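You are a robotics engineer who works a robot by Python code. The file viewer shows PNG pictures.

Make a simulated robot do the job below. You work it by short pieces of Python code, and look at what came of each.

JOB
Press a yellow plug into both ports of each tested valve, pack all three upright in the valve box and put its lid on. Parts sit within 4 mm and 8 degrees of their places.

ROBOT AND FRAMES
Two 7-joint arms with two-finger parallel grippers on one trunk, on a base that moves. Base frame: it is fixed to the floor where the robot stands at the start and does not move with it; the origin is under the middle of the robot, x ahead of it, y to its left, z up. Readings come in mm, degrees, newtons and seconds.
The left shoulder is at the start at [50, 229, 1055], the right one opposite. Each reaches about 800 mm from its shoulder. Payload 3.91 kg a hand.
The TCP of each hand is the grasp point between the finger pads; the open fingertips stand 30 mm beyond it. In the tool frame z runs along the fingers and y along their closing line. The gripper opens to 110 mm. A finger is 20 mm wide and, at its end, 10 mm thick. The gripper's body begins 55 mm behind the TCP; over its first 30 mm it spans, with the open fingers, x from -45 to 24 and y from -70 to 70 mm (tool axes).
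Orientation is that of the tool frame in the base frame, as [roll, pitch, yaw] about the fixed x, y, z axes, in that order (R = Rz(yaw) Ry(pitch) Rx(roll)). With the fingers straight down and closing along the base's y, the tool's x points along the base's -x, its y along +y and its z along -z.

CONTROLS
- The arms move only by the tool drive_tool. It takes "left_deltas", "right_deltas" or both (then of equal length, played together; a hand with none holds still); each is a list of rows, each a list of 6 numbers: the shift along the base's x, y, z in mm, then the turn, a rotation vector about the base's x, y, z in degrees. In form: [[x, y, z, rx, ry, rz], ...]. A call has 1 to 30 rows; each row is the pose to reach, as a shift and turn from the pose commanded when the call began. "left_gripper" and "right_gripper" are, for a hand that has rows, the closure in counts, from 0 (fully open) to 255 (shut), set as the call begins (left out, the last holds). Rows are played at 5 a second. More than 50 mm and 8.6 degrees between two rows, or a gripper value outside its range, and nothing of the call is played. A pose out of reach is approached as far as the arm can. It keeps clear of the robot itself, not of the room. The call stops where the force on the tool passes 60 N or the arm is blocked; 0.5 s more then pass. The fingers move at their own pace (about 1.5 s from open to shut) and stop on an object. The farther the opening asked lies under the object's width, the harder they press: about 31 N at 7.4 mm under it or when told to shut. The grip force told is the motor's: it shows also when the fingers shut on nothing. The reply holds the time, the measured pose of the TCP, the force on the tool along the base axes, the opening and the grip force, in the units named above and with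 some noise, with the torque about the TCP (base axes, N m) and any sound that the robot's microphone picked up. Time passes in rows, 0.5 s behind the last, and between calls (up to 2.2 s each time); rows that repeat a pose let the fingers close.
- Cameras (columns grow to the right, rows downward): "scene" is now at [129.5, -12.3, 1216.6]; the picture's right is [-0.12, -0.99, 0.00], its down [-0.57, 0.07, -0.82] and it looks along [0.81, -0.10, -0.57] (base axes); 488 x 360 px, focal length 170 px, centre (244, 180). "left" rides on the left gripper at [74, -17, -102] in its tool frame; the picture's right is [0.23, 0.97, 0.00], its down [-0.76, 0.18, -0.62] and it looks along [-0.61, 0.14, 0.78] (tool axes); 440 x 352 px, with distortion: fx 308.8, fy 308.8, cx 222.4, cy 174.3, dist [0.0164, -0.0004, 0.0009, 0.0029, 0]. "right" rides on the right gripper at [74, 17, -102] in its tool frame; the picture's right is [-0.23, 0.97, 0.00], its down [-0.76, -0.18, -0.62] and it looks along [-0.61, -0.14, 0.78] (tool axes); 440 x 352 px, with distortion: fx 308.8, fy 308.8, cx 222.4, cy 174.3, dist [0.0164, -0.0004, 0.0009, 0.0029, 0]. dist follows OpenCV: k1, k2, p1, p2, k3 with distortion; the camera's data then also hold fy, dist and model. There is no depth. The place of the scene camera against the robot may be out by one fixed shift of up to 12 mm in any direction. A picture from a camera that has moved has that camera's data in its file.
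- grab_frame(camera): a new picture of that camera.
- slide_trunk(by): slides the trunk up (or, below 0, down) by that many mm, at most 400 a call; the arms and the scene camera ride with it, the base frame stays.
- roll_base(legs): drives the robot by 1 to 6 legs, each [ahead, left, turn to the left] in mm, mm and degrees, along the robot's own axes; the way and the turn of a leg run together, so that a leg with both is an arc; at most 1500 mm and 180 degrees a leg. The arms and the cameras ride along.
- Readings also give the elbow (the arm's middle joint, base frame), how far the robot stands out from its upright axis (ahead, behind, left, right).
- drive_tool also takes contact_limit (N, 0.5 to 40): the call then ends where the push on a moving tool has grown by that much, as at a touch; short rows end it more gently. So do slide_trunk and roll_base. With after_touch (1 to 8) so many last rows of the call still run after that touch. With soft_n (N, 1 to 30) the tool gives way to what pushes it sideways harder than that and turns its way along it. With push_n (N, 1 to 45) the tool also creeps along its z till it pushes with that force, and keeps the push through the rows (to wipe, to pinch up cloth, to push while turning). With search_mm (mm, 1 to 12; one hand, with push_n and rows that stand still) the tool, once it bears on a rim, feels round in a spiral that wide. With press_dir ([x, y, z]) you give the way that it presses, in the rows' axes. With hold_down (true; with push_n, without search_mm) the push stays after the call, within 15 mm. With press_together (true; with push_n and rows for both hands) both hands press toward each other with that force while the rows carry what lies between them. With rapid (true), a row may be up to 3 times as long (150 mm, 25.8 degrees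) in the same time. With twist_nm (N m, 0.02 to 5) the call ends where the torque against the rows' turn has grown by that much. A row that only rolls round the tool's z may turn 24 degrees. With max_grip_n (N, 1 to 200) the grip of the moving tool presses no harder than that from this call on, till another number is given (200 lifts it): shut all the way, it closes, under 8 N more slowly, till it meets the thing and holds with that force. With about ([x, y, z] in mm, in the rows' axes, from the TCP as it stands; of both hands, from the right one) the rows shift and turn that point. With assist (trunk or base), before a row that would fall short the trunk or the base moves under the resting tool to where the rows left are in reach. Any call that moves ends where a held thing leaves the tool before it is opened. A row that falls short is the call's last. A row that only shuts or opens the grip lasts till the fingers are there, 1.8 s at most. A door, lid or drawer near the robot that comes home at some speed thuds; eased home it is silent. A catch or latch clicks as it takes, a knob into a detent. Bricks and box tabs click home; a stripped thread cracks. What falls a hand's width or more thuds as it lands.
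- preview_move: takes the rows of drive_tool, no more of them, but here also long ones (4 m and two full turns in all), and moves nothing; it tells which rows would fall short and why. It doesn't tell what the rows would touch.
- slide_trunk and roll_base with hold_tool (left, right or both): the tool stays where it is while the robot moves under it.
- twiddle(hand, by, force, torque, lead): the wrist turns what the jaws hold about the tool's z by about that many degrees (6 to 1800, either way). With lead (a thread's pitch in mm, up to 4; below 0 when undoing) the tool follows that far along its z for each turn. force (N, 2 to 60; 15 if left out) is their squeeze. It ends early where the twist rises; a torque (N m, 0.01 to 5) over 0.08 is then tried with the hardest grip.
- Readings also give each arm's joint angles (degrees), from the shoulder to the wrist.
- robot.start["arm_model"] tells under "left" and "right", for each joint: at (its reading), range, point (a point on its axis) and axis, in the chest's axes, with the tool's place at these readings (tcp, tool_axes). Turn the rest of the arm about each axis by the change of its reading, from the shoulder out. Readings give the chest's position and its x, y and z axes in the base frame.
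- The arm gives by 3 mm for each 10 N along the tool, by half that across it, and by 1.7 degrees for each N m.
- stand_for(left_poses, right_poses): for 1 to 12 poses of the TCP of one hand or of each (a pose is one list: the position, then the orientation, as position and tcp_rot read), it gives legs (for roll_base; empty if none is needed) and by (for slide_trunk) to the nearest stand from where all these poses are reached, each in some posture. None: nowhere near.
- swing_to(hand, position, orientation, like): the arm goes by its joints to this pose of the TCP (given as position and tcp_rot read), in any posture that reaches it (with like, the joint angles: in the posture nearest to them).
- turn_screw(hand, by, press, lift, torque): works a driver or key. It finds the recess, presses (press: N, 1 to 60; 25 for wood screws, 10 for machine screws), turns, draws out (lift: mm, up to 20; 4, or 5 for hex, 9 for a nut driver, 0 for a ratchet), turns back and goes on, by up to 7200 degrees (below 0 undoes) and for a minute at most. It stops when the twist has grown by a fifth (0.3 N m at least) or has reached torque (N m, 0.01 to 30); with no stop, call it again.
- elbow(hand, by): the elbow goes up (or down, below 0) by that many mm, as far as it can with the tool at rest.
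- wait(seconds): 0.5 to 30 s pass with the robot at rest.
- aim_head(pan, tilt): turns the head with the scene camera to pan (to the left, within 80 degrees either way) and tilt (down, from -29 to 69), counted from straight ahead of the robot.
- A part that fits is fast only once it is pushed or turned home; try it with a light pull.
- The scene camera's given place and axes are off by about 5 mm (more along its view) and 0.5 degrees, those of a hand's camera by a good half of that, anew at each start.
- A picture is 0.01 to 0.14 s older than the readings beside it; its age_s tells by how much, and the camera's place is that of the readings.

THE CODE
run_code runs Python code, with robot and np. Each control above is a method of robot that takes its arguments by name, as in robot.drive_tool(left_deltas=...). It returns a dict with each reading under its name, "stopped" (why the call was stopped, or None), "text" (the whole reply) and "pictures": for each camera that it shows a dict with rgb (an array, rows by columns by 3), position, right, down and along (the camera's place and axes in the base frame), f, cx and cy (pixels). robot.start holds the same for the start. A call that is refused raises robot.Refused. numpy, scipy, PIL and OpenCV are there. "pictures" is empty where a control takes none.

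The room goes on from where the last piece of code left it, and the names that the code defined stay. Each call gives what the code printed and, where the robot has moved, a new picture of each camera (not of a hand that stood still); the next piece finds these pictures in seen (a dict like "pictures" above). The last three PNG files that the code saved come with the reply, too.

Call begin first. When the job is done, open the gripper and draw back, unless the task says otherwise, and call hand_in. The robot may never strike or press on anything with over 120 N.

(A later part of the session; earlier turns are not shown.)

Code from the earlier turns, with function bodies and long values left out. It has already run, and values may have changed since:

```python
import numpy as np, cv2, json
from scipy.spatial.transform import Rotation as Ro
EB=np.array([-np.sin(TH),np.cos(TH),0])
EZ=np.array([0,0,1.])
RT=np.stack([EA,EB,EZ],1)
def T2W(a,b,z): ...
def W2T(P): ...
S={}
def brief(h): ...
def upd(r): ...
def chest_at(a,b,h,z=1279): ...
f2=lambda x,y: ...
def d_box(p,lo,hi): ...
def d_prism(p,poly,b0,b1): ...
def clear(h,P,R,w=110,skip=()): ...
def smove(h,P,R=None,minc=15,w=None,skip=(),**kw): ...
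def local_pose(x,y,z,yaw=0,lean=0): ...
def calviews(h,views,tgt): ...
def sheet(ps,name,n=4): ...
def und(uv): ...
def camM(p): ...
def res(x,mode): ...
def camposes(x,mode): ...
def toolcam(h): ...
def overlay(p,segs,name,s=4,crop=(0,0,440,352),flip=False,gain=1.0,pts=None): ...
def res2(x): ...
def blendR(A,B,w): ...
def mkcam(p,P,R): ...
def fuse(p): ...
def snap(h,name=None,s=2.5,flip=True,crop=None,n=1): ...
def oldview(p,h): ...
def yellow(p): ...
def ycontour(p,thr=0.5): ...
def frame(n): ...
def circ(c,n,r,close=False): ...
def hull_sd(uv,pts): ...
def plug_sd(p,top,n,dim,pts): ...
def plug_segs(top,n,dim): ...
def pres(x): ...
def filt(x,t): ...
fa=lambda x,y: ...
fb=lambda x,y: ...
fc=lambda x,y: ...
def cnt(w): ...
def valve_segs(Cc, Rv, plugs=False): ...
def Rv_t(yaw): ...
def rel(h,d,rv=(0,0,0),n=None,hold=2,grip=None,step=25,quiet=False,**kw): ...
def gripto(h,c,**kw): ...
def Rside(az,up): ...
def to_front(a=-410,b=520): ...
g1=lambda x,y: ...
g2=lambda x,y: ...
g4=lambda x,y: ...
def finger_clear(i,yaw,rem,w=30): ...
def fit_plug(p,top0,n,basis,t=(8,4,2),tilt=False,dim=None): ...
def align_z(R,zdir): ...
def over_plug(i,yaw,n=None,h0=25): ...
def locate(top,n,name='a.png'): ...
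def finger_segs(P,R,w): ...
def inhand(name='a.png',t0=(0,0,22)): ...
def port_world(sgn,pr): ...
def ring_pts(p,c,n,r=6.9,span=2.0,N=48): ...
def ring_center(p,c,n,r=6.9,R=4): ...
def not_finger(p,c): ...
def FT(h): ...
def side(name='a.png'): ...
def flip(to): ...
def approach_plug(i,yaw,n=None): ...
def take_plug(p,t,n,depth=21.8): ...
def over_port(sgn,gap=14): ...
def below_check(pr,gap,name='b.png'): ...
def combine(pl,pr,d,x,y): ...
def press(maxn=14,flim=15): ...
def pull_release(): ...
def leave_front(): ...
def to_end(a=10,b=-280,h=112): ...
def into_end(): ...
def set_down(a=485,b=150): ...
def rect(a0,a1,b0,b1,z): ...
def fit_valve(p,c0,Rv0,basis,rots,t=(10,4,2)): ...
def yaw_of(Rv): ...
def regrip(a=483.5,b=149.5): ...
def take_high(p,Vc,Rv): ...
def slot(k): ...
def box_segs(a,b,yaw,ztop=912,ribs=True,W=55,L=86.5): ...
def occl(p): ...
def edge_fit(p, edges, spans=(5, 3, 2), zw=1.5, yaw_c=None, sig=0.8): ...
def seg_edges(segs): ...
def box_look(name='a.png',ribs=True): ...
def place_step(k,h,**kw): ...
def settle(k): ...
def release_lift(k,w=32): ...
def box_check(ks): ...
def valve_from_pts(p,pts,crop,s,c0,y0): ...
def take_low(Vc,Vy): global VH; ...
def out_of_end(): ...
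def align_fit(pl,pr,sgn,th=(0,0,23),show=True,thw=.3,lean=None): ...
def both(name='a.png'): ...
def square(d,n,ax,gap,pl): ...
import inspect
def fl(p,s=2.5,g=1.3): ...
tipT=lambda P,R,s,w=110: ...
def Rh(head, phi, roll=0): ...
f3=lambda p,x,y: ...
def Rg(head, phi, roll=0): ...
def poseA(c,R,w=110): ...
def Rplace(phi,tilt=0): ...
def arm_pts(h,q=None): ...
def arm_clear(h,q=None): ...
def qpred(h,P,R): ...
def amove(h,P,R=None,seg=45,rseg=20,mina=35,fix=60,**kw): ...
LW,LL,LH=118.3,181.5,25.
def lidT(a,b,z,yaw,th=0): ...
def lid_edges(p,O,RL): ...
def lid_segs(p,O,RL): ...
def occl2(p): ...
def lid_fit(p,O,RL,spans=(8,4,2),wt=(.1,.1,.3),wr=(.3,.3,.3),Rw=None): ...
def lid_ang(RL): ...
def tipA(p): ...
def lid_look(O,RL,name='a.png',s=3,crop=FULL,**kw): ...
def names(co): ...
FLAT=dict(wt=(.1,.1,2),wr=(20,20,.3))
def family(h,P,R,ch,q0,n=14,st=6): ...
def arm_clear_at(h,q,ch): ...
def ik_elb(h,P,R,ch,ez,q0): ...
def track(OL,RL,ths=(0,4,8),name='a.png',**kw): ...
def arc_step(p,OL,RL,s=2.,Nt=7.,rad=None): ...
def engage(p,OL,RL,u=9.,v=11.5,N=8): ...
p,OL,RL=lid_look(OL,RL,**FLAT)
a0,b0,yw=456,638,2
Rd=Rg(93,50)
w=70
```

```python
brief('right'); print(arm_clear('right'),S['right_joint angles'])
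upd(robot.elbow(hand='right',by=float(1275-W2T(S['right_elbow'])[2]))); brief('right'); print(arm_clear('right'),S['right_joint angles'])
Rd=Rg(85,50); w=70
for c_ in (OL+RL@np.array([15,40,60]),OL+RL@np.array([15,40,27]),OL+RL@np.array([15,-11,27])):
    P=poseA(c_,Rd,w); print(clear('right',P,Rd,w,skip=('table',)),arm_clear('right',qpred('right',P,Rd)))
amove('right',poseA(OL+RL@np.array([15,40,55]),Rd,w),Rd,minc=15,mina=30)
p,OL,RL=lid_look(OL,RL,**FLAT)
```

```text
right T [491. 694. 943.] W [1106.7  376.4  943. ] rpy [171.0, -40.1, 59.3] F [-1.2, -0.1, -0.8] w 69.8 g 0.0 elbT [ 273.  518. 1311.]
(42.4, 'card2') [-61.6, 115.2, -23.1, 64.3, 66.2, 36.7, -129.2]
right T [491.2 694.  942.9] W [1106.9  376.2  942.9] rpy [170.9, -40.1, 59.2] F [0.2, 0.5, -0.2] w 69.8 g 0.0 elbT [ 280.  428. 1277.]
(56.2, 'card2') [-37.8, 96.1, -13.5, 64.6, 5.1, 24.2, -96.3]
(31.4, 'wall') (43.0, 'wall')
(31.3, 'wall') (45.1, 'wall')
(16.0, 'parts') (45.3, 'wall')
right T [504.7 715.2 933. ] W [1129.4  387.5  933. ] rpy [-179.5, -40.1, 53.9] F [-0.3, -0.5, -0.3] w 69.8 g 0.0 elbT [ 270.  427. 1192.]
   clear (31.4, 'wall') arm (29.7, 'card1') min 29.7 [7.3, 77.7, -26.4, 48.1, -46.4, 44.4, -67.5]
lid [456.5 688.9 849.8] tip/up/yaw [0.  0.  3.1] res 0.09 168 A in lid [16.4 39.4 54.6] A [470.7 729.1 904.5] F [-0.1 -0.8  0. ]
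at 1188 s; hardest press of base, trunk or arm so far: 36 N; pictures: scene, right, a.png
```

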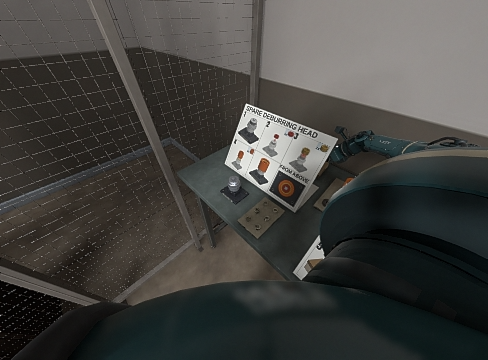

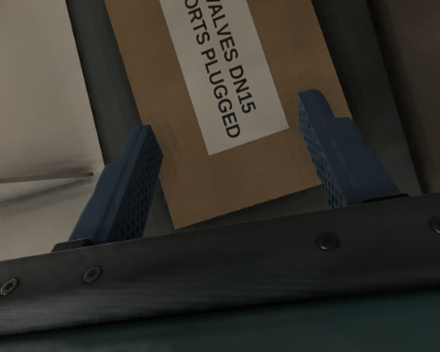

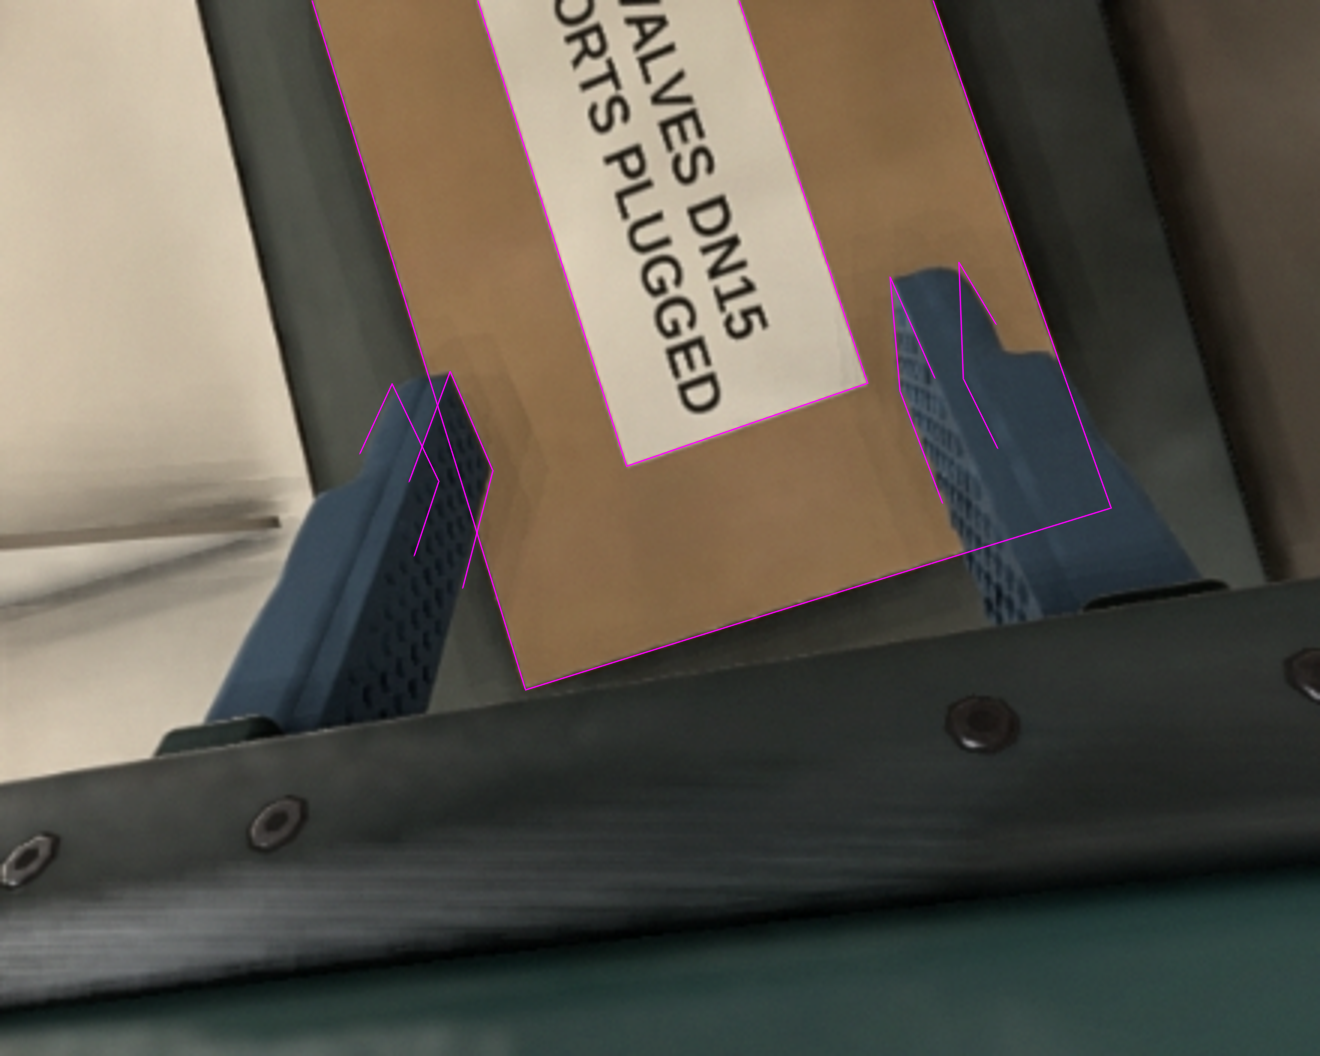

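```python
def keep_elbow(lo=1225,to=1255):
    z=W2T(S['right_elbow'])[2]
    if z<lo: upd(robot.elbow(hand='right',by=float(to-z))); print('  elbow',round(z),'->',W2T(S['right_elbow']).round(0),S['right_joint angles'],arm_clear('right'))
print(S['trunk travel left (down, up)'])
upd(robot.slide_trunk(by=float(S['trunk travel left (down, up)'][1]-1),hold_tool='right')); brief('right'); print(S['trunk travel left (down, up)'],S['right_joint angles'])
keep_elbow()
p,OL,RL=lid_look(OL,RL,None,**FLAT)
for h_ in (43,31):
    rel('right',OL+RL@np.array([15,40,h_])-tipA(p),hold=2); p,OL,RL=lid_look(OL,RL,None,**FLAT); print(arm_clear('right'),S['right_joint angles']); keep_elbow()
for i in range(10):
    rel('right',[0,0,-1.5],quiet=True,hold=3); print(FT('right'),end=' ')
    if FT('right')[2]>4: break
p,OL,RL=lid_look(OL,RL,**FLAT); print(arm_clear('right'),S['right_joint angles'])
```

```text
[-482.0, 21.0]
right T [504.7 714.9 932.5] W [1129.2  387.3  932.5] rpy [-179.4, -40.2, 53.9] F [-0.2, 0.0, -0.2] w 69.8 g 0.1 elbT [ 270.  433. 1192.]
[-502.0, 1.0] [10.2, 74.2, -27.2, 44.3, -48.2, 45.1, -69.7]
  elbow 1192 -> [ 279.  474. 1247.] [76.1, 77.5, -131.7, 44.2, 8.7, 39.6, -92.4] (43.8, 'wall')
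lid [456.4 688.9 849.8] tip/up/yaw [0.  0.  3.1] res 0.09 174 A in lid [16.7 39.3 54.5] A [470.9 729.  904.3] F [-0.2 -0.7 -0.6]
right T [504.9 715.4 921.6] W [1129.6  387.6  921.6] rpy [-179.5, -40.2, 53.9] F [-0.5, 0.7, -0.4] w 69.8 g 0.1 elbT [ 278.  480. 1242.]
lid [457.8 689.1 848.7] tip/up/yaw [0.  0.  3.1] res 0.1 161 A in lid [15.5 39.9 43.8] A [471.2 729.8 892.5] F [-0.2 -0.7  0. ]
(44.9, 'wall') [72.1, 75.9, -130.1, 42.3, 12.0, 39.9, -94.3]
right T [503.4 712.7 909.7] W [1126.9  386.   909.7] rpy [-179.5, -40.2, 53.9] F [0.0, -0.1, -0.2] w 69.8 g 0.2 elbT [ 274.  487. 1232.]
lid [457.4 687.6 848.7] tip/up/yaw [0.  0.  3.1] res 0.09 151 A in lid [14.4 39.3 31.9] A [469.6 727.6 880.6] F [-0.5  0.6 -0.8]
(44.9, 'card2') [67.8, 74.2, -128.5, 40.1, 15.7, 40.4, -96.5]
[-0.5 -0.2  1. ] [-0.7 -0.2  0. ] [-0.2 -1.3  3.2] [ 0.9 -0.2  5.6] lid [456.9 689.8 848.3] tip/up/yaw [0. 0. 3.] res 0.09 145 A in lid [14.8 39.7 27.3] A [469.6 730.2 875.5] F [0.3 0.3 6.5]
(44.6, 'card2') [65.5, 73.2, -127.4, 38.6, 17.7, 40.6, -97.7]
at 1199 s; hardest press of base, trunk or arm so far: 36 N; pictures: scene, right, left, a.png
```

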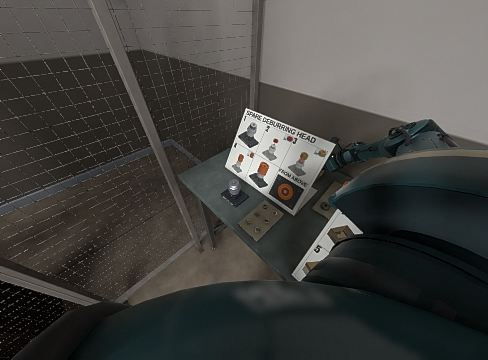

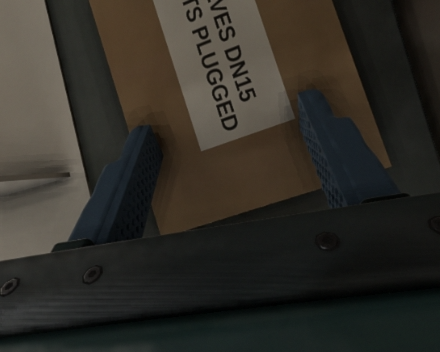

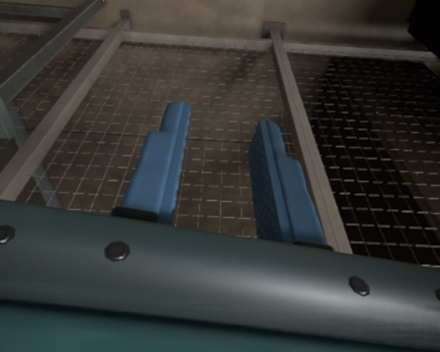

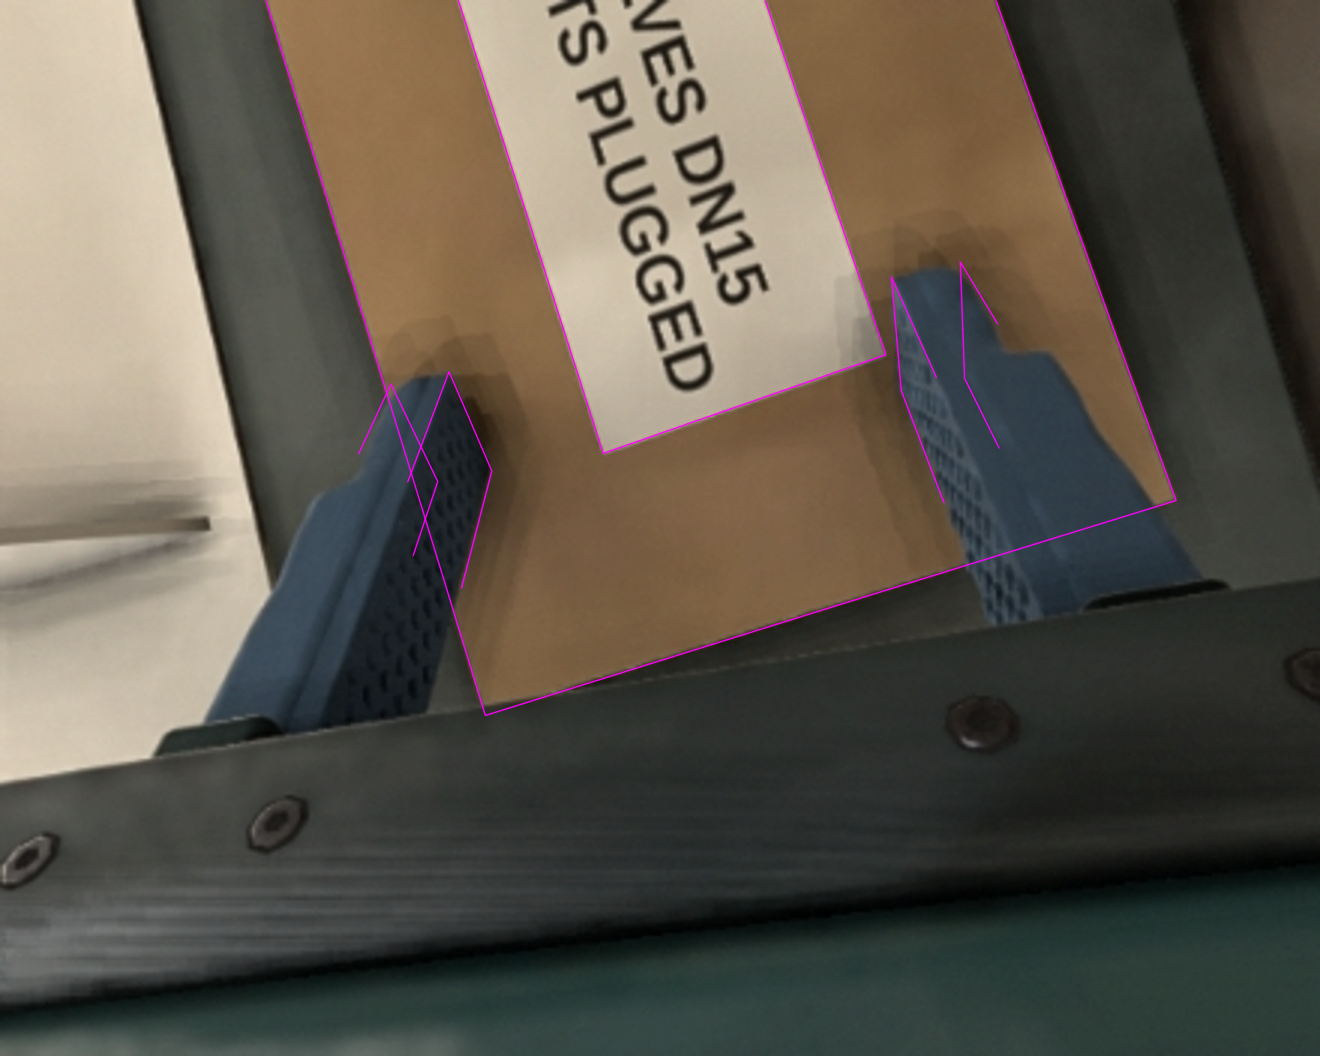

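```python
for i in range(6):
    db=max(-10,638-W2T(OL)[1])
    if db>-1.5: break
    f=FT('right'); d_=db*EB+np.clip((f[2]-6)*.3,-1,1)*EZ
    rel('right',d_,quiet=True,n=2,hold=3); print(FT('right'),arm_clear('right'))
    p,OL,RL=lid_look(OL+db*EB,RL,spans=(12,6,3,2),**FLAT)
    if arm_clear('right')[0]<30: break
```

```text
[0.2 2.8 5.8] (47.2, 'wall')
lid [456.3 681.7 849.1] tip/up/yaw [0.  0.  3.2] res 0.11 141 A in lid [15.1 39.3 27.5] A [469.1 721.8 876.6] F [0.7 1.6 6.5]
[-0.1  2.5  5.1] (47.3, 'wall')
lid [456.9 672.1 848.3] tip/up/yaw [0.  0.  3.1] res 0.09 144 A in lid [15.1 39.2 27.1] A [469.9 712.  875.4] F [0.3 1.6 5.4]
[0.  2.1 7.3] (48.3, 'wall')
lid [456.4 662.4 848.3] tip/up/yaw [0. 0. 3.] res 0.1 146 A in lid [14.9 38.9 27.3] A [469.2 702.  875.6] F [0.4 2.1 6.6]
[-0.5  2.2  6. ] (47.3, 'wall')
lid [456.6 653.  848.5] tip/up/yaw [0. 0. 3.] res 0.1 145 A in lid [14.9 38.8 27.3] A [469.5 692.5 875.8] F [0.3 1.8 7.9]
[-0.3  1.5  5. ] (48.1, 'wall')
lid [455.6 643.5 848.9] tip/up/yaw [0. 0. 3.] res 0.1 145 A in lid [14.9 38.8 27.4] A [468.5 683.  876.4] F [-0.5  1.4  5.6]
[-0.2  1.1  6.1] (47.6, 'wall')
lid [455.6 638.1 849.2] tip/up/yaw [0.  0.  2.9] res 0.1 145 A in lid [14.8 38.4 27.4] A [468.5 677.2 876.7] F [0.1 1.4 5.5]
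at 1208 s; hardest press of base, trunk or arm so far: 36 N; pictures: scene, right, a.png
```

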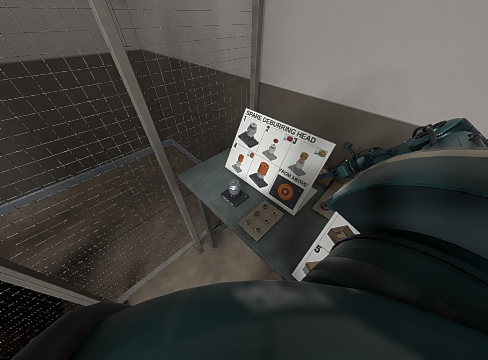

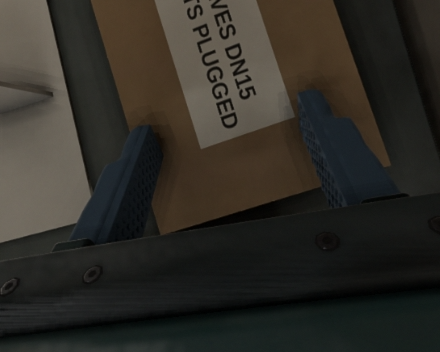

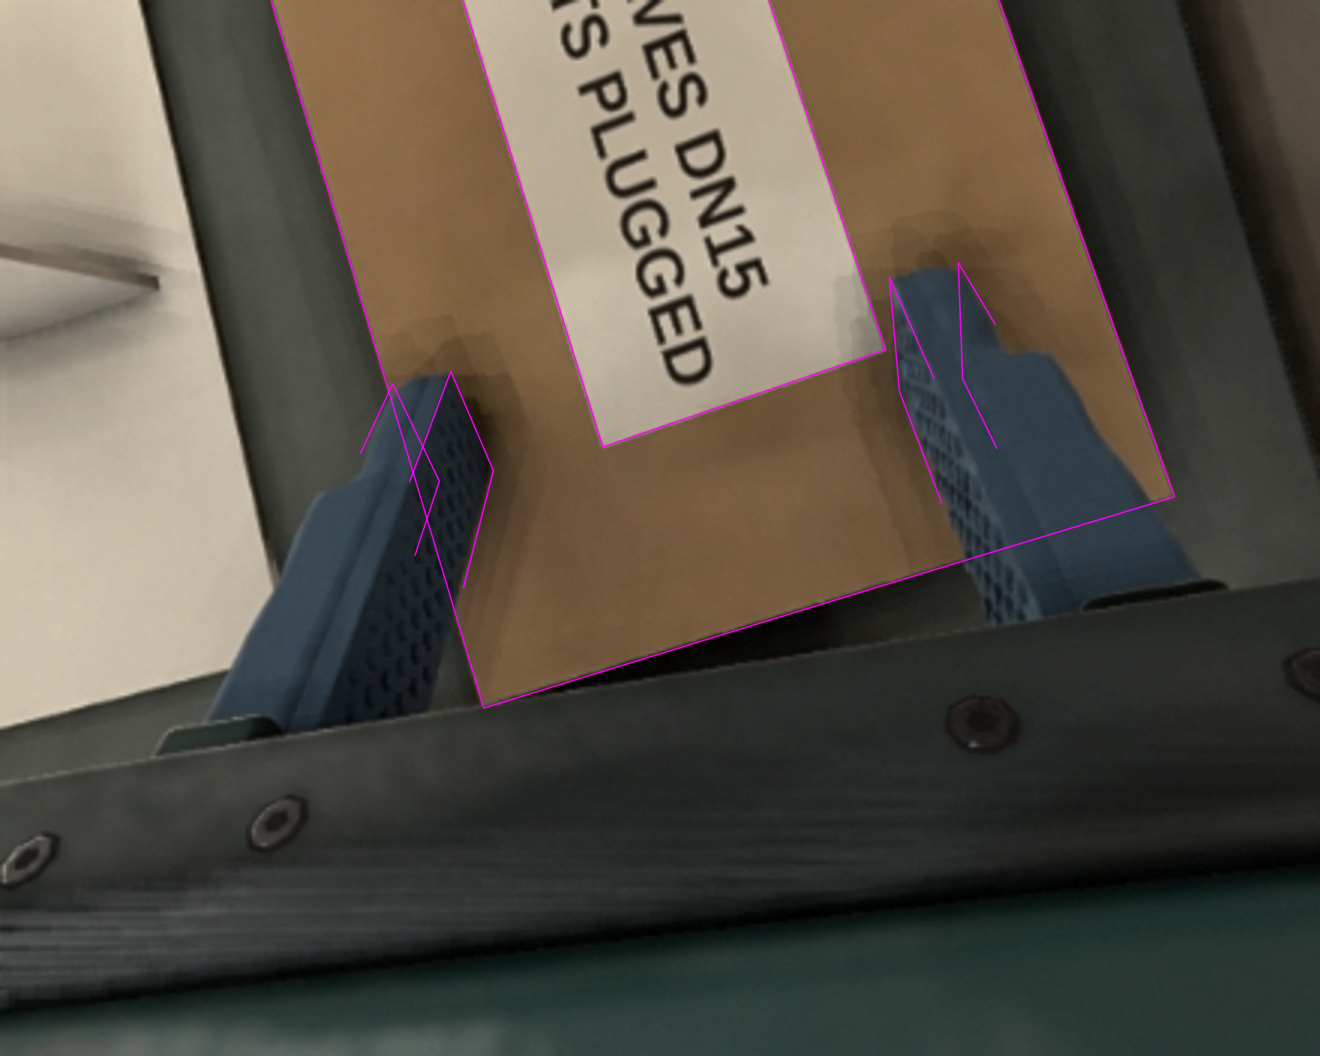

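```python
rel('right',[0,0,22],hold=1)
RA=Rg(70,70,13)
amove('right',poseA(OL+RL@np.array([9,19,48]),RA),RA,grip=0,w=110,minc=15,mina=25,rseg=7,seg=15,fix=50)
keep_elbow()
p,OL,RL=lid_look(OL,RL,**FLAT)
for x_ in(-10,10): print('B tip in lid',(RL.T@(p['P']+p['R']@np.array([x_,55,29.5])-OL)).round(1))
```

```text
right T [503.3 660.5 925.5] W [1100.1  341.3  925.5] rpy [-179.5, -40.2, 53.9] F [-0.8, -0.4, -0.4] w 69.7 g 0.0 elbT [ 282.  435. 1254.]
  off by [-3.4 -0.4  1.4]
right T [506.2 639.5 940.7] W [1091.8  321.8  940.7] rpy [166.3, -19.1, 43.8] F [-0.3, 0.3, 0.6] w 109.8 g 0.0 elbT [ 279.  401. 1271.]
   clear (25.3, 'wall') arm (32.2, 'card2') min 32.2 [80.0, 92.2, -115.3, 69.5, -85.9, 35.2, -12.3]
lid [455.6 636.5 848.9] tip/up/yaw [0.  0.  2.9] res 0.08 121 A in lid [ 7.9 18.9 49. ] A [462.6 655.7 897.8] F [-0.5 -0.5 -0.1]
B tip in lid [106.8 -22.4  73.6]
B tip in lid [112.7  -4.4  80.1]
at 1213 s; hardest press of base, trunk or arm so far: 36 N; pictures: scene, right, a.png
```

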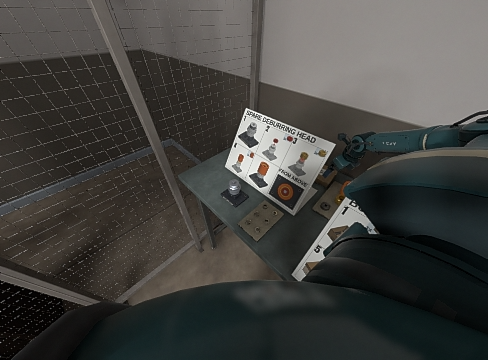

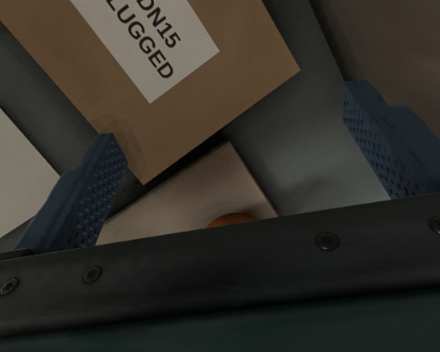

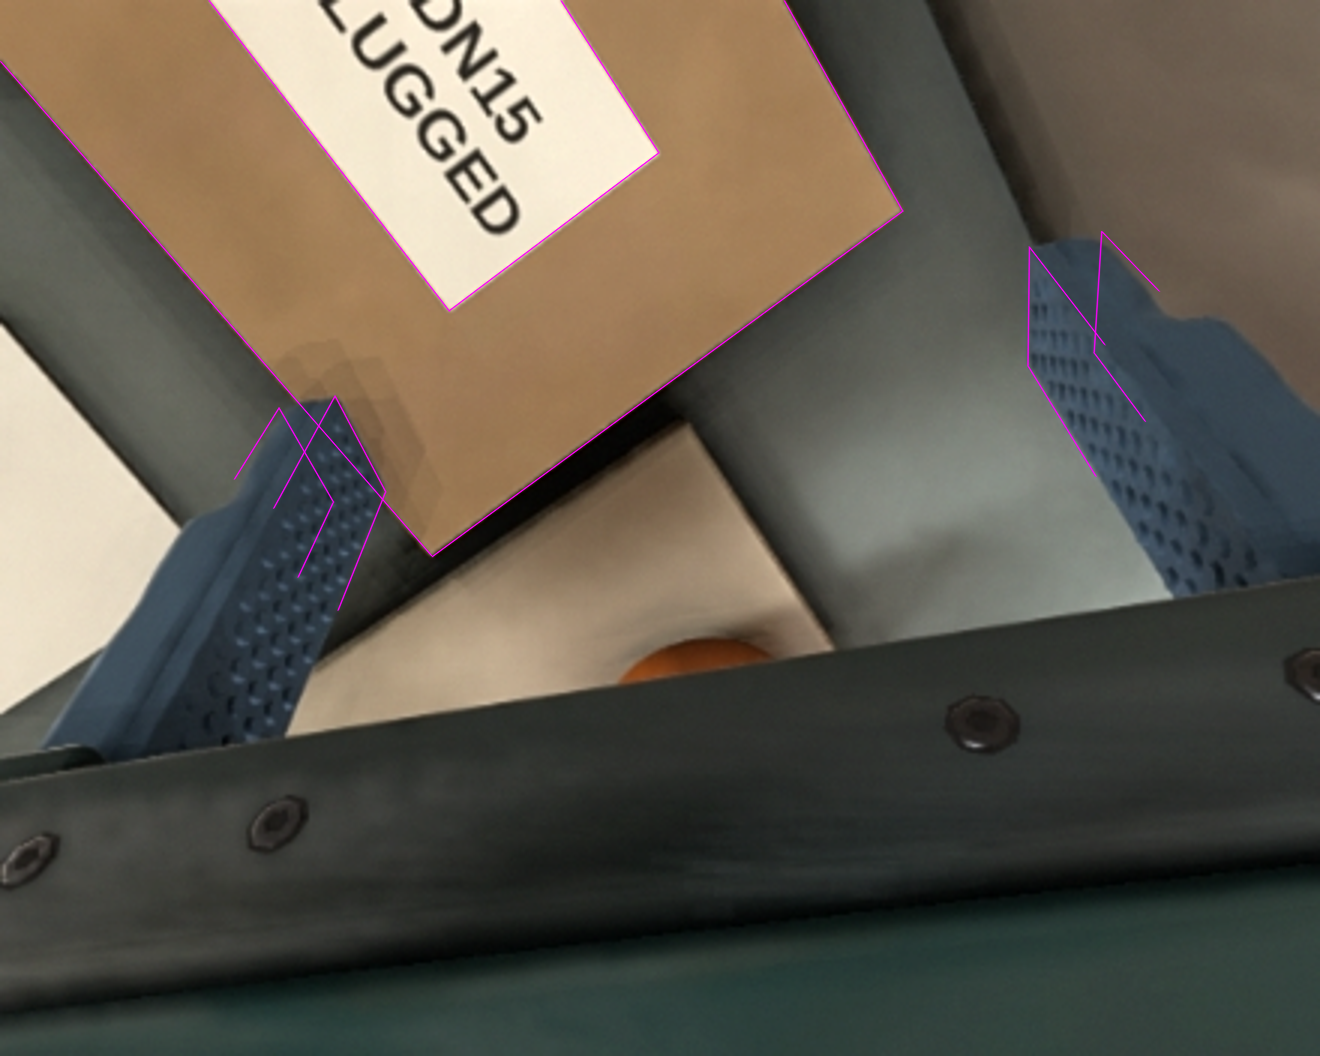

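```python
p,OL,RL=engage(p,OL,RL,u=8.8,v=18.5,N=7.5)
print(S['right_joint angles'],arm_clear('right'))
for x_ in(-10,10): print('B tip in lid',(RL.T@(p['P']+p['R']@np.array([x_,55,29.5])-OL)).round(1))
```

```text
lid [456.4 636.7 848.3] tip/up/yaw [0. 0. 3.] res 0.09 115 A in lid [ 9.6 19.3 36.3] A [465.  656.4 884.6] F [0.1 0.1 0.6]
lid [456.4 636.5 848.4] tip/up/yaw [0. 0. 3.] res 0.1 113 A in lid [ 8.1 19.5 30.8] A [463.5 656.4 879.3] F [ 0.9 -0.7 -0.6]
[-0.2  0.7  0.8] [0.1 0.5 2.5] [0.5 0.5 4.8] [0.6 0.4 6.4] [ 0.1 -0.2  9.6] lid [455.  636.3 848.8] tip/up/yaw [0.  0.  2.6] res 0.2 102 A in lid [ 8.6 19.3 28.1] A [462.7 656.  876.9] F [ 1.5 -0.3  8.5]
[76.7, 89.6, -117.7, 67.0, -80.7, 29.8, -13.5] (34.7, 'card2')
B tip in lid [107.  -22.8  52. ]
B tip in lid [113.   -5.   58.7]
at 1221 s; hardest press of base, trunk or arm so far: 36 N; pictures: scene, right, a.png
```

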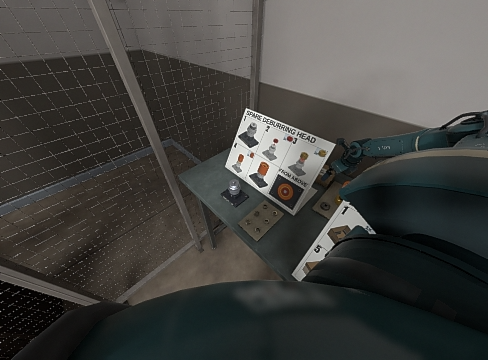

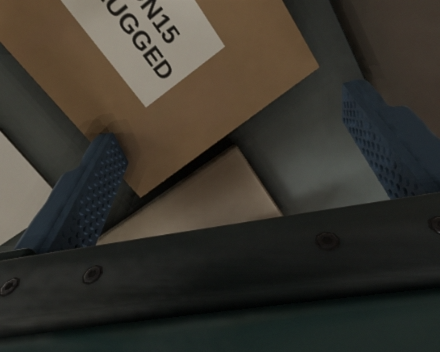

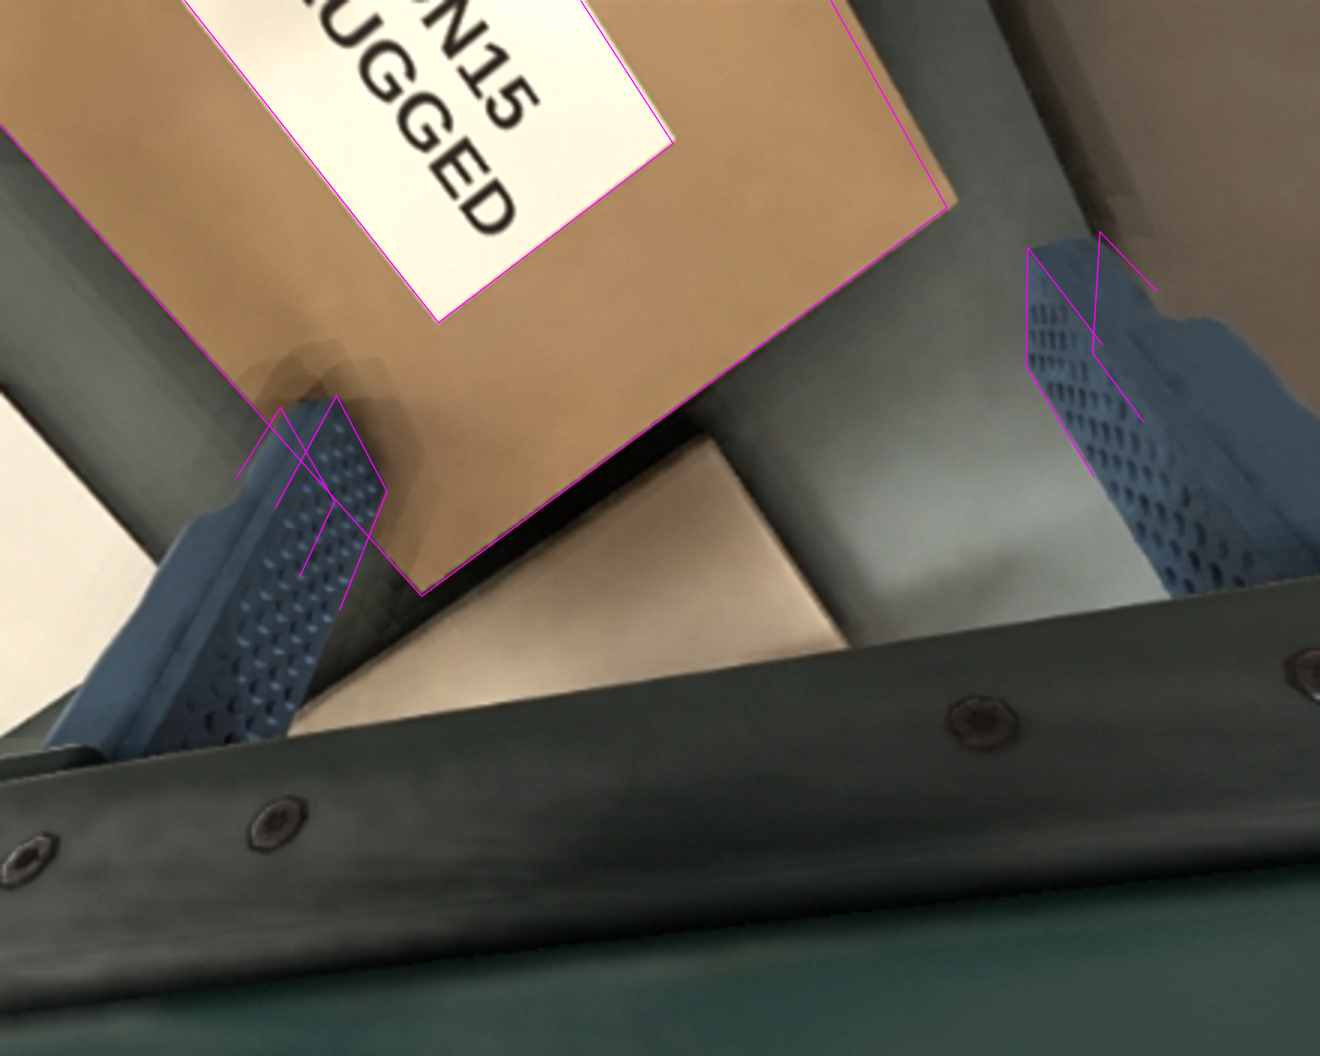

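```python
TIP=dict(wt=(.2,.2,1.5),wr=(10,.1,.3))
def step2(p,OL,RL,s=2.,Nt=8.,Rgoal=None,dr=2.5,ths=(-3,0,4,8),extra=np.zeros(3),grip=None,name='a.png',lim=1.2):
    Y=Rv_t(lid_ang(RL)[2]); r=(tipA(p)-OL)@Y; r[1]=0; r/=np.linalg.norm(r); t=np.array([-r[2],0,r[0]]); f=RT@FT('right')@Y; N=f@r
    d=t*s+r*(np.clip((N-Nt)*.35,-lim,lim)-s*s/56); d[1]=np.clip(f[1]*.25,-.6,.6) if abs(f[1])>.8 else 0
    rv=np.zeros(3)
    if Rgoal is not None:
        rv=Ro.from_matrix(Rgoal@p['R'].T).as_rotvec(degrees=True); n_=np.linalg.norm(rv); rv*=min(1,dr/n_)
    rel('right',Y@d+extra,rv,quiet=True,hold=2,n=2,grip=grip,about=[float(v) for v in tipA(p)-p['P']]); print('   step',d.round(1),'rot',round(np.linalg.norm(rv),1),'N',round(N,1),arm_clear('right'))
    return track(OL,RL,ths=ths,name=name)
p,OL,RL=track(OL,RL,ths=(0,2,4))
RB=Rg(70,70,0)
for i in range(12):
    th=lid_ang(RL)[0]
    if th>27: break
    p,OL,RL=step2(p,OL,RL,1.8,9,RB if th>12 else None,dr=2.)
    if lid_ang(RL)[0]<th-4 or arm_clear('right')[0]<20: break
```

```text
lid [456.5 636.3 848.6] tip/up/yaw [ 2.5 -0.1  2.9] res 0.1 109 A in lid [ 8.5 19.3 28. ] A [462.8 655.9 876.9] F [ 0.7 -0.6  9.1]
   step [-1.8  0.   0.4] rot 0.0 N 9.0 (36.0, 'card2')
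lid [456.5 636.3 848.8] tip/up/yaw [ 5.9 -0.4  3. ] res 0.09 111 A in lid [ 8.7 19.3 27.8] A [461.3 656.1 877.2] F [1.4 0.6 7.4]
   step [-1.9  0.  -0.2] rot 0.0 N 7.5 (35.1, 'card2')
lid [455.8 636.3 848.3] tip/up/yaw [10.4 -0.4  2.9] res 0.09 108 A in lid [ 8.9 19.4 27.4] A [458.6 656.1 876.7] F [ 1.1 -0.1  9.9]
   step [-1.7  0.   0.5] rot 0.0 N 10.0 (34.7, 'card2')
lid [455.3 636.  848.1] tip/up/yaw [11.1 -0.4  2.8] res 0.09 108 A in lid [ 8.9 19.4 27.5] A [457.8 655.8 876.6] F [ 0.6 -0.6  8.2]
   step [-1.8  0.  -0.1] rot 0.0 N 8.2 (33.4, 'card2')
lid [453.6 636.4 848.4] tip/up/yaw [12.6 -0.3  2.8] res 0.1 108 A in lid [ 9.  19.4 27.7] A [455.4 656.1 877.3] F [ 0.4 -0.5  8.4]
   step [-1.8  0.  -0.1] rot 2.0 N 8.4 (37.6, 'card2')
lid [454.8 635.8 848.5] tip/up/yaw [17.  -0.3  2.8] res 0.1 109 A in lid [ 9.3 19.5 27.4] A [454.7 655.4 877.2] F [ 1.  -0.5  9.3]
   step [-1.8  0.   0.1] rot 2.0 N 9.3 (42.2, 'card2')
lid [454.5 636.  848.6] tip/up/yaw [21.5 -0.3  2.7] res 0.1 109 A in lid [ 9.6 19.4 27.4] A [452.4 655.5 877.5] F [-0.2 -1.8  8.5]
   step [-1.8 -0.4 -0.3] rot 2.0 N 8.5 (46.2, 'card2')
lid [454.2 636.6 848.6] tip/up/yaw [28.  -0.4  2.8] res 0.16 122 A in lid [ 9.8 19.5 27.2] A [449.1 656.  877.1] F [ 0.2 -0.7  8.5]
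at 1232 s; hardest press of base, trunk or arm so far: 36 N; pictures: scene, right, a.png
```

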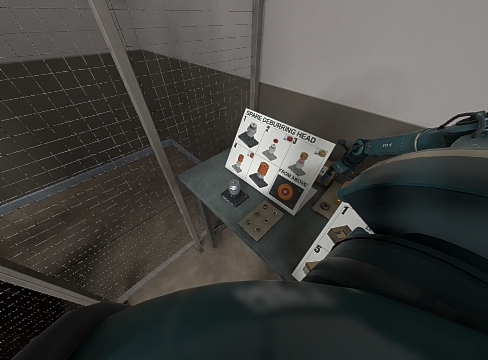

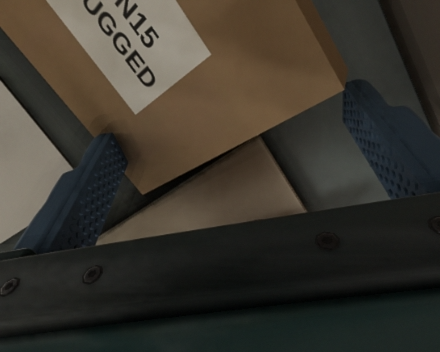

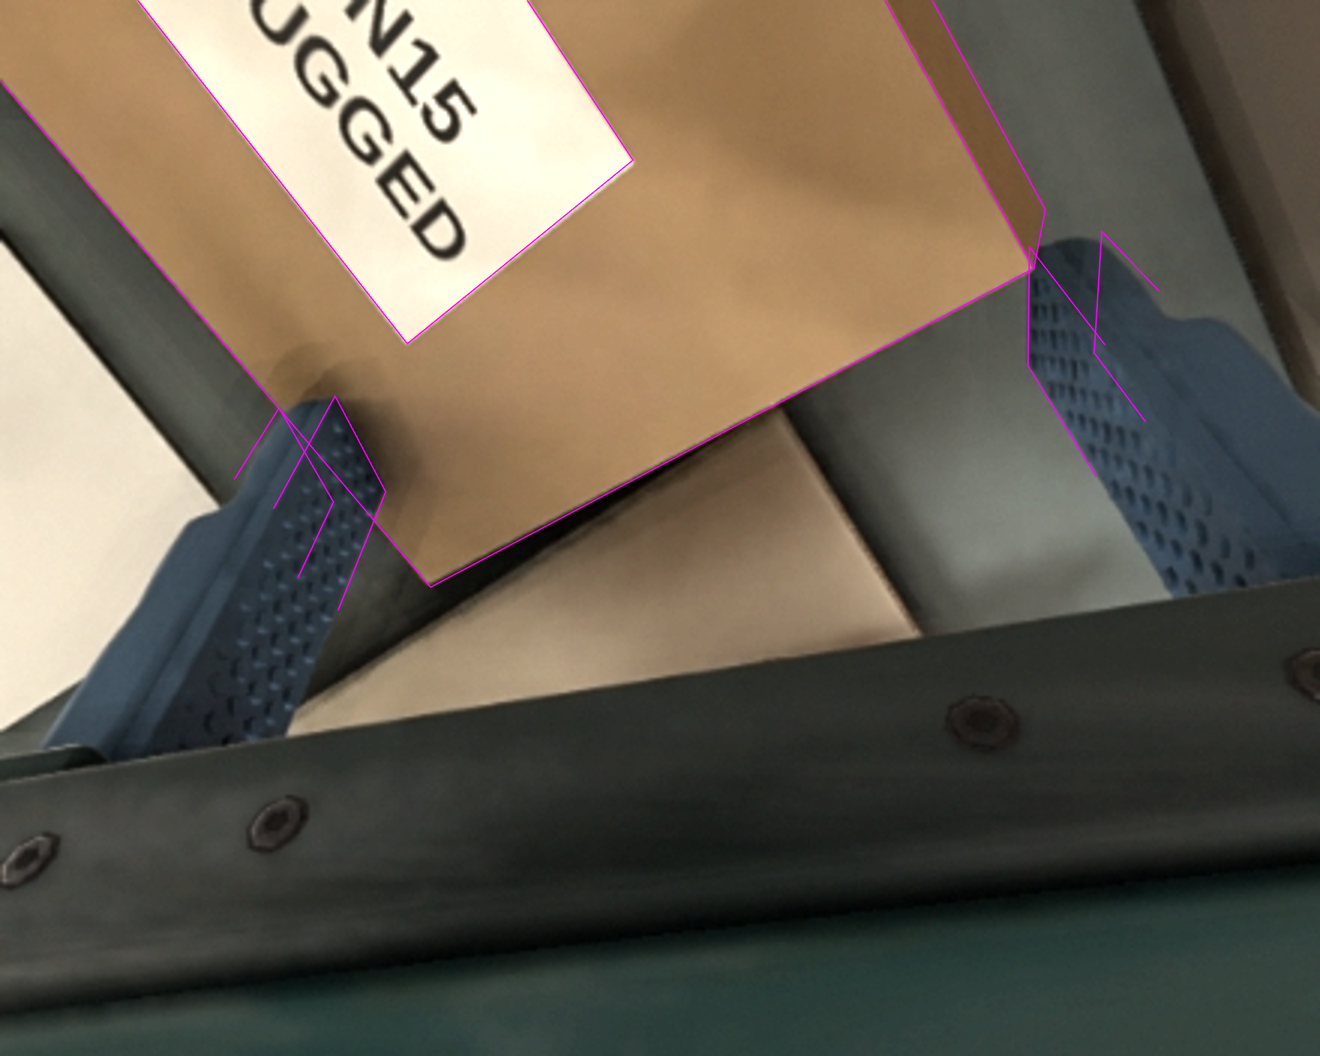

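```python
def gapB(P,R,w,OL,RL):
    g=np.array([(x_,w/2+t,z_) for x_ in np.linspace(-10,10,11) for z_ in np.linspace(-55,30,60) for t in(0,10)]); q=(P+g@R.T-OL)@RL
    return round(float(d_box(q,(0,0,0),(LW,LL,LH)).min()),1)
def gapBody(P,R,OL,RL):
    g=np.array([(x_,y_,-55) for x_ in np.linspace(-45,24,12) for y_ in np.linspace(-70,70,30)]+[(x_,y_,-88) for x_ in np.linspace(24,115,12) for y_ in np.linspace(-12,46,12)]); q=(P+g@R.T-OL)@RL
    return round(float(d_box(q,(0,0,0),(LW,LL,LH)).min()),1)
def hand_ang(R):
    M=RT.T@R; y=M[:,1]; head=np.degrees(np.arctan2(y[1],y[0]))+90; return np.round([head,np.degrees(np.arctan2(-M[2,2],M[2,0])),np.degrees(np.arcsin(y[2]))],1)
RB=Rg(74,70,-2)
for i in range(5):
    th=lid_ang(RL)[0]
    if np.linalg.norm(Ro.from_matrix(RB@p['R'].T).as_rotvec(degrees=True))<1: break
    p,OL,RL=step2(p,OL,RL,float(np.clip((33-th)*.25,-1,1.2)),8.5,RB,dr=2.5,ths=(-4,0,4))
    print('     hand',hand_ang(p['R']),'gapB',gapB(p['P'],p['R'],p['w'],OL,RL))
    if lid_ang(RL)[0]<th-6 or arm_clear('right')[0]<20: break
for hd in (76,78,80,82,85,88,93):
    R_=Rg(hd,70,-2); P_=poseA(tipA(p),R_); print(hd,gapB(P_,R_,110,OL,RL),gapBody(P_,R_,OL,RL),clear('right',P_,R_,110,skip=('table',)),arm_clear('right',qpred('right',P_,R_)))
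```

```text
step [-1.2  0.  -0.2] rot 2.5 N 8.4 (52.1, 'card2')
lid [455.8 635.6 849.2] tip/up/yaw [34.1 -0.4  3. ] res 0.2 125 A in lid [ 9.9 19.5 27. ] A [447.8 654.9 877. ] F [-1.3  0.4  6.4]
     hand [71.  70.1  4. ] gapB 11.0
   step [ 0.4  0.  -0.6] rot 2.5 N 6.5 (59.7, 'card2')
lid [455.7 637.4 849. ] tip/up/yaw [33.2 -0.3  3.2] res 0.18 125 A in lid [ 9.9 19.4 26.9] A [448.1 656.6 876.9] F [-0.6  0.8  8.7]
     hand [72.4 69.8  1.7] gapB 10.4
   step [0.  0.2 0. ] rot 2.5 N 8.6 (56.9, 'wall')
lid [456.3 637.7 848.7] tip/up/yaw [34.8 -0.4  3.3] res 0.16 129 A in lid [ 9.8 19.3 26.7] A [448.  656.7 876. ] F [-2.8  1.4  8.7]
     hand [73.  69.9 -0.5] gapB 12.8
   step [0.4 0.4 0.3] rot 1.8 N 9.1 (50.2, 'wall')
lid [456.8 636.9 849.2] tip/up/yaw [38.3 -0.5  3.6] res 0.25 140 A in lid [ 9.8 19.5 26.5] A [446.9 656.1 876. ] F [-2.2 -0.2  7.7]
     hand [74.3 70.3 -2.1] gapB 15.1
76 12.7 22.4 (28.7, 'wall') (48.5, 'wall')
78 10.3 21.2 (27.2, 'wall') (45.8, 'wall')
80 8.7 20.3 (26.0, 'wall') (43.1, 'wall')
82 8.4 19.1 (24.9, 'wall') (40.5, 'wall')
85 8.4 17.8 (23.6, 'wall') (36.7, 'wall')
88 8.7 16.0 (22.6, 'wall') (33.1, 'wall')
93 9.9 13.8 (21.1, 'wall') (27.4, 'wall')
at 1238 s; hardest press of base, trunk or arm so far: 36 N; pictures: scene, right, a.png
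```

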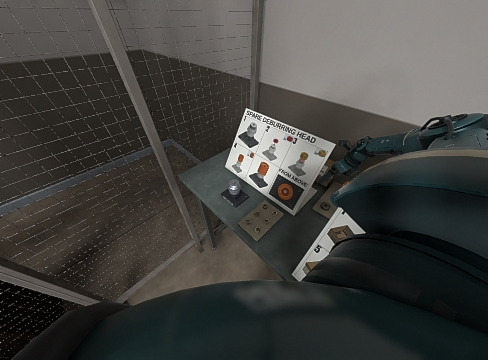

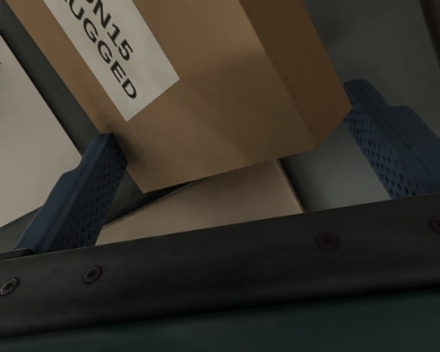

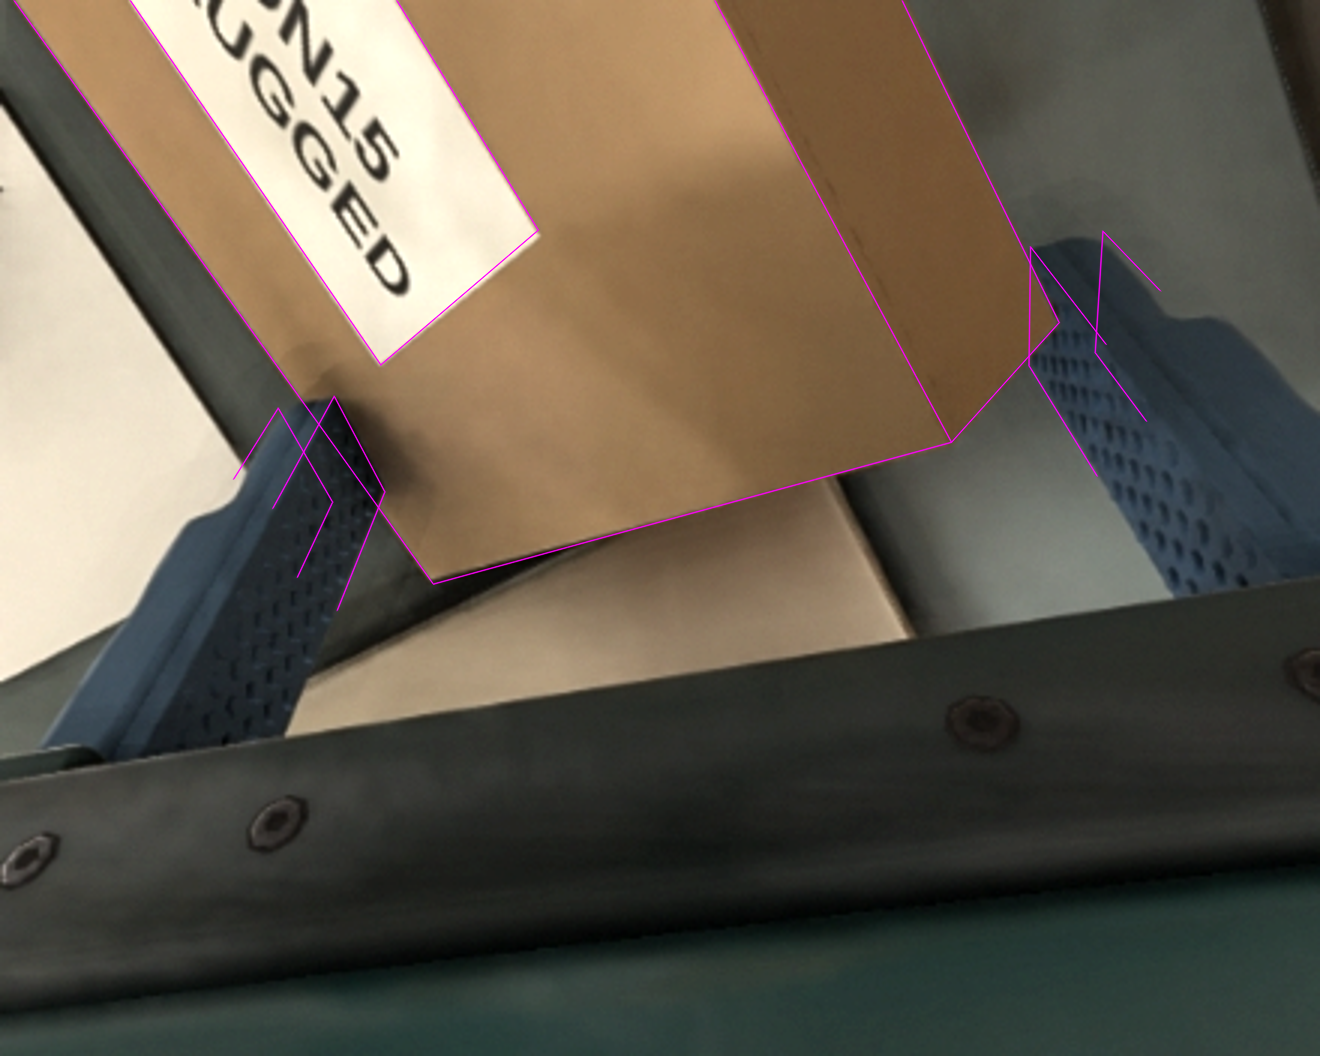

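```python
for i in range(10):
    th,_,yw=lid_ang(RL); RB=Rg(90+min(yw,4),70,-1.5)
    if np.linalg.norm(Ro.from_matrix(RB@p['R'].T).as_rotvec(degrees=True))<1: break
    p,OL,RL=step2(p,OL,RL,float(np.clip((35-th)*.35,-1.3,1.0)),7.5,RB,dr=3,ths=(-4,0,4))
    g=gapB(p['P'],p['R'],p['w'],OL,RL); print('     hand',hand_ang(p['R']),'gapB',g)
    if lid_ang(RL)[0]<th-7 or arm_clear('right')[0]<18 or g<1.5: break
```

```text
step [1.1 0.  0.5] rot 3.0 N 8.0 (44.2, 'wall')
lid [457.7 637.6 848.5] tip/up/yaw [34.7 -0.4  3.6] res 0.15 139 A in lid [ 9.6 19.1 26.5] A [449.3 656.5 875.6] F [-1.7 -0.5  8.1]
     hand [77.1 70.2 -2.1] gapB 8.4
   step [-0.2  0.   0.2] rot 3.0 N 8.3 (42.1, 'wall')
lid [457.3 637.  849.2] tip/up/yaw [36.4 -0.2  4. ] res 0.25 141 A in lid [ 9.8 19.3 26.8] A [447.8 655.9 876.5] F [-2.3  0.3  7.1]
     hand [79.9 69.8 -1.8] gapB 7.0
   step [0.5 0.  0.1] rot 3.0 N 7.5 (37.1, 'wall')
lid [457.9 637.6 848.6] tip/up/yaw [33.6 -0.3  3.9] res 0.17 143 A in lid [ 9.5 19.  26.7] A [449.8 656.2 876. ] F [-0.3 -0.7  5.4]
     hand [82.9 70.2 -1.6] gapB 4.2
   step [-0.3  0.  -0.9] rot 3.0 N 5.3 (32.6, 'wall')
lid [458.4 637.9 848.8] tip/up/yaw [35.6 -0.3  4. ] res 0.22 146 A in lid [ 9.5 19.1 26.6] A [449.3 656.6 875.9] F [-3.  -0.2  7.5]
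     hand [86.1 69.9 -1.8] gapB 5.9
   step [0.1 0.  0.2] rot 3.0 N 8.0 (30.8, 'wall')
lid [459.  637.4 849.2] tip/up/yaw [39.5 -0.3  4.3] res 0.21 137 A in lid [ 9.3 19.  26.6] A [447.9 655.8 875.5] F [-2.4 -1.1  7.4]
     hand [89.2 70.  -1.5] gapB 9.2
   step [ 1.2 -0.2  0.5] rot 3.0 N 7.8 (27.2, 'wall')
lid [460.8 638.2 848.9] tip/up/yaw [38.9 -0.4  4.4] res 0.17 136 A in lid [ 9.1 18.7 26.3] A [449.9 656.3 875. ] F [-1.1 -0.9  6.4]
     hand [92.3 70.2 -1.4] gapB 9.3
   step [ 1.4 -0.2  0.1] rot 1.7 N 6.4 (23.3, 'wall')
lid [461.6 637.7 849.7] tip/up/yaw [35.3 -0.4  4.5] res 0.17 138 A in lid [ 9.2 18.8 26.5] A [452.2 656.1 876.5] F [-1.7  0.6  6. ]
     hand [93.6 70.  -1.5] gapB 6.6
at 1248 s; hardest press of base, trunk or arm so far: 36 N; pictures: scene, right, a.png
```

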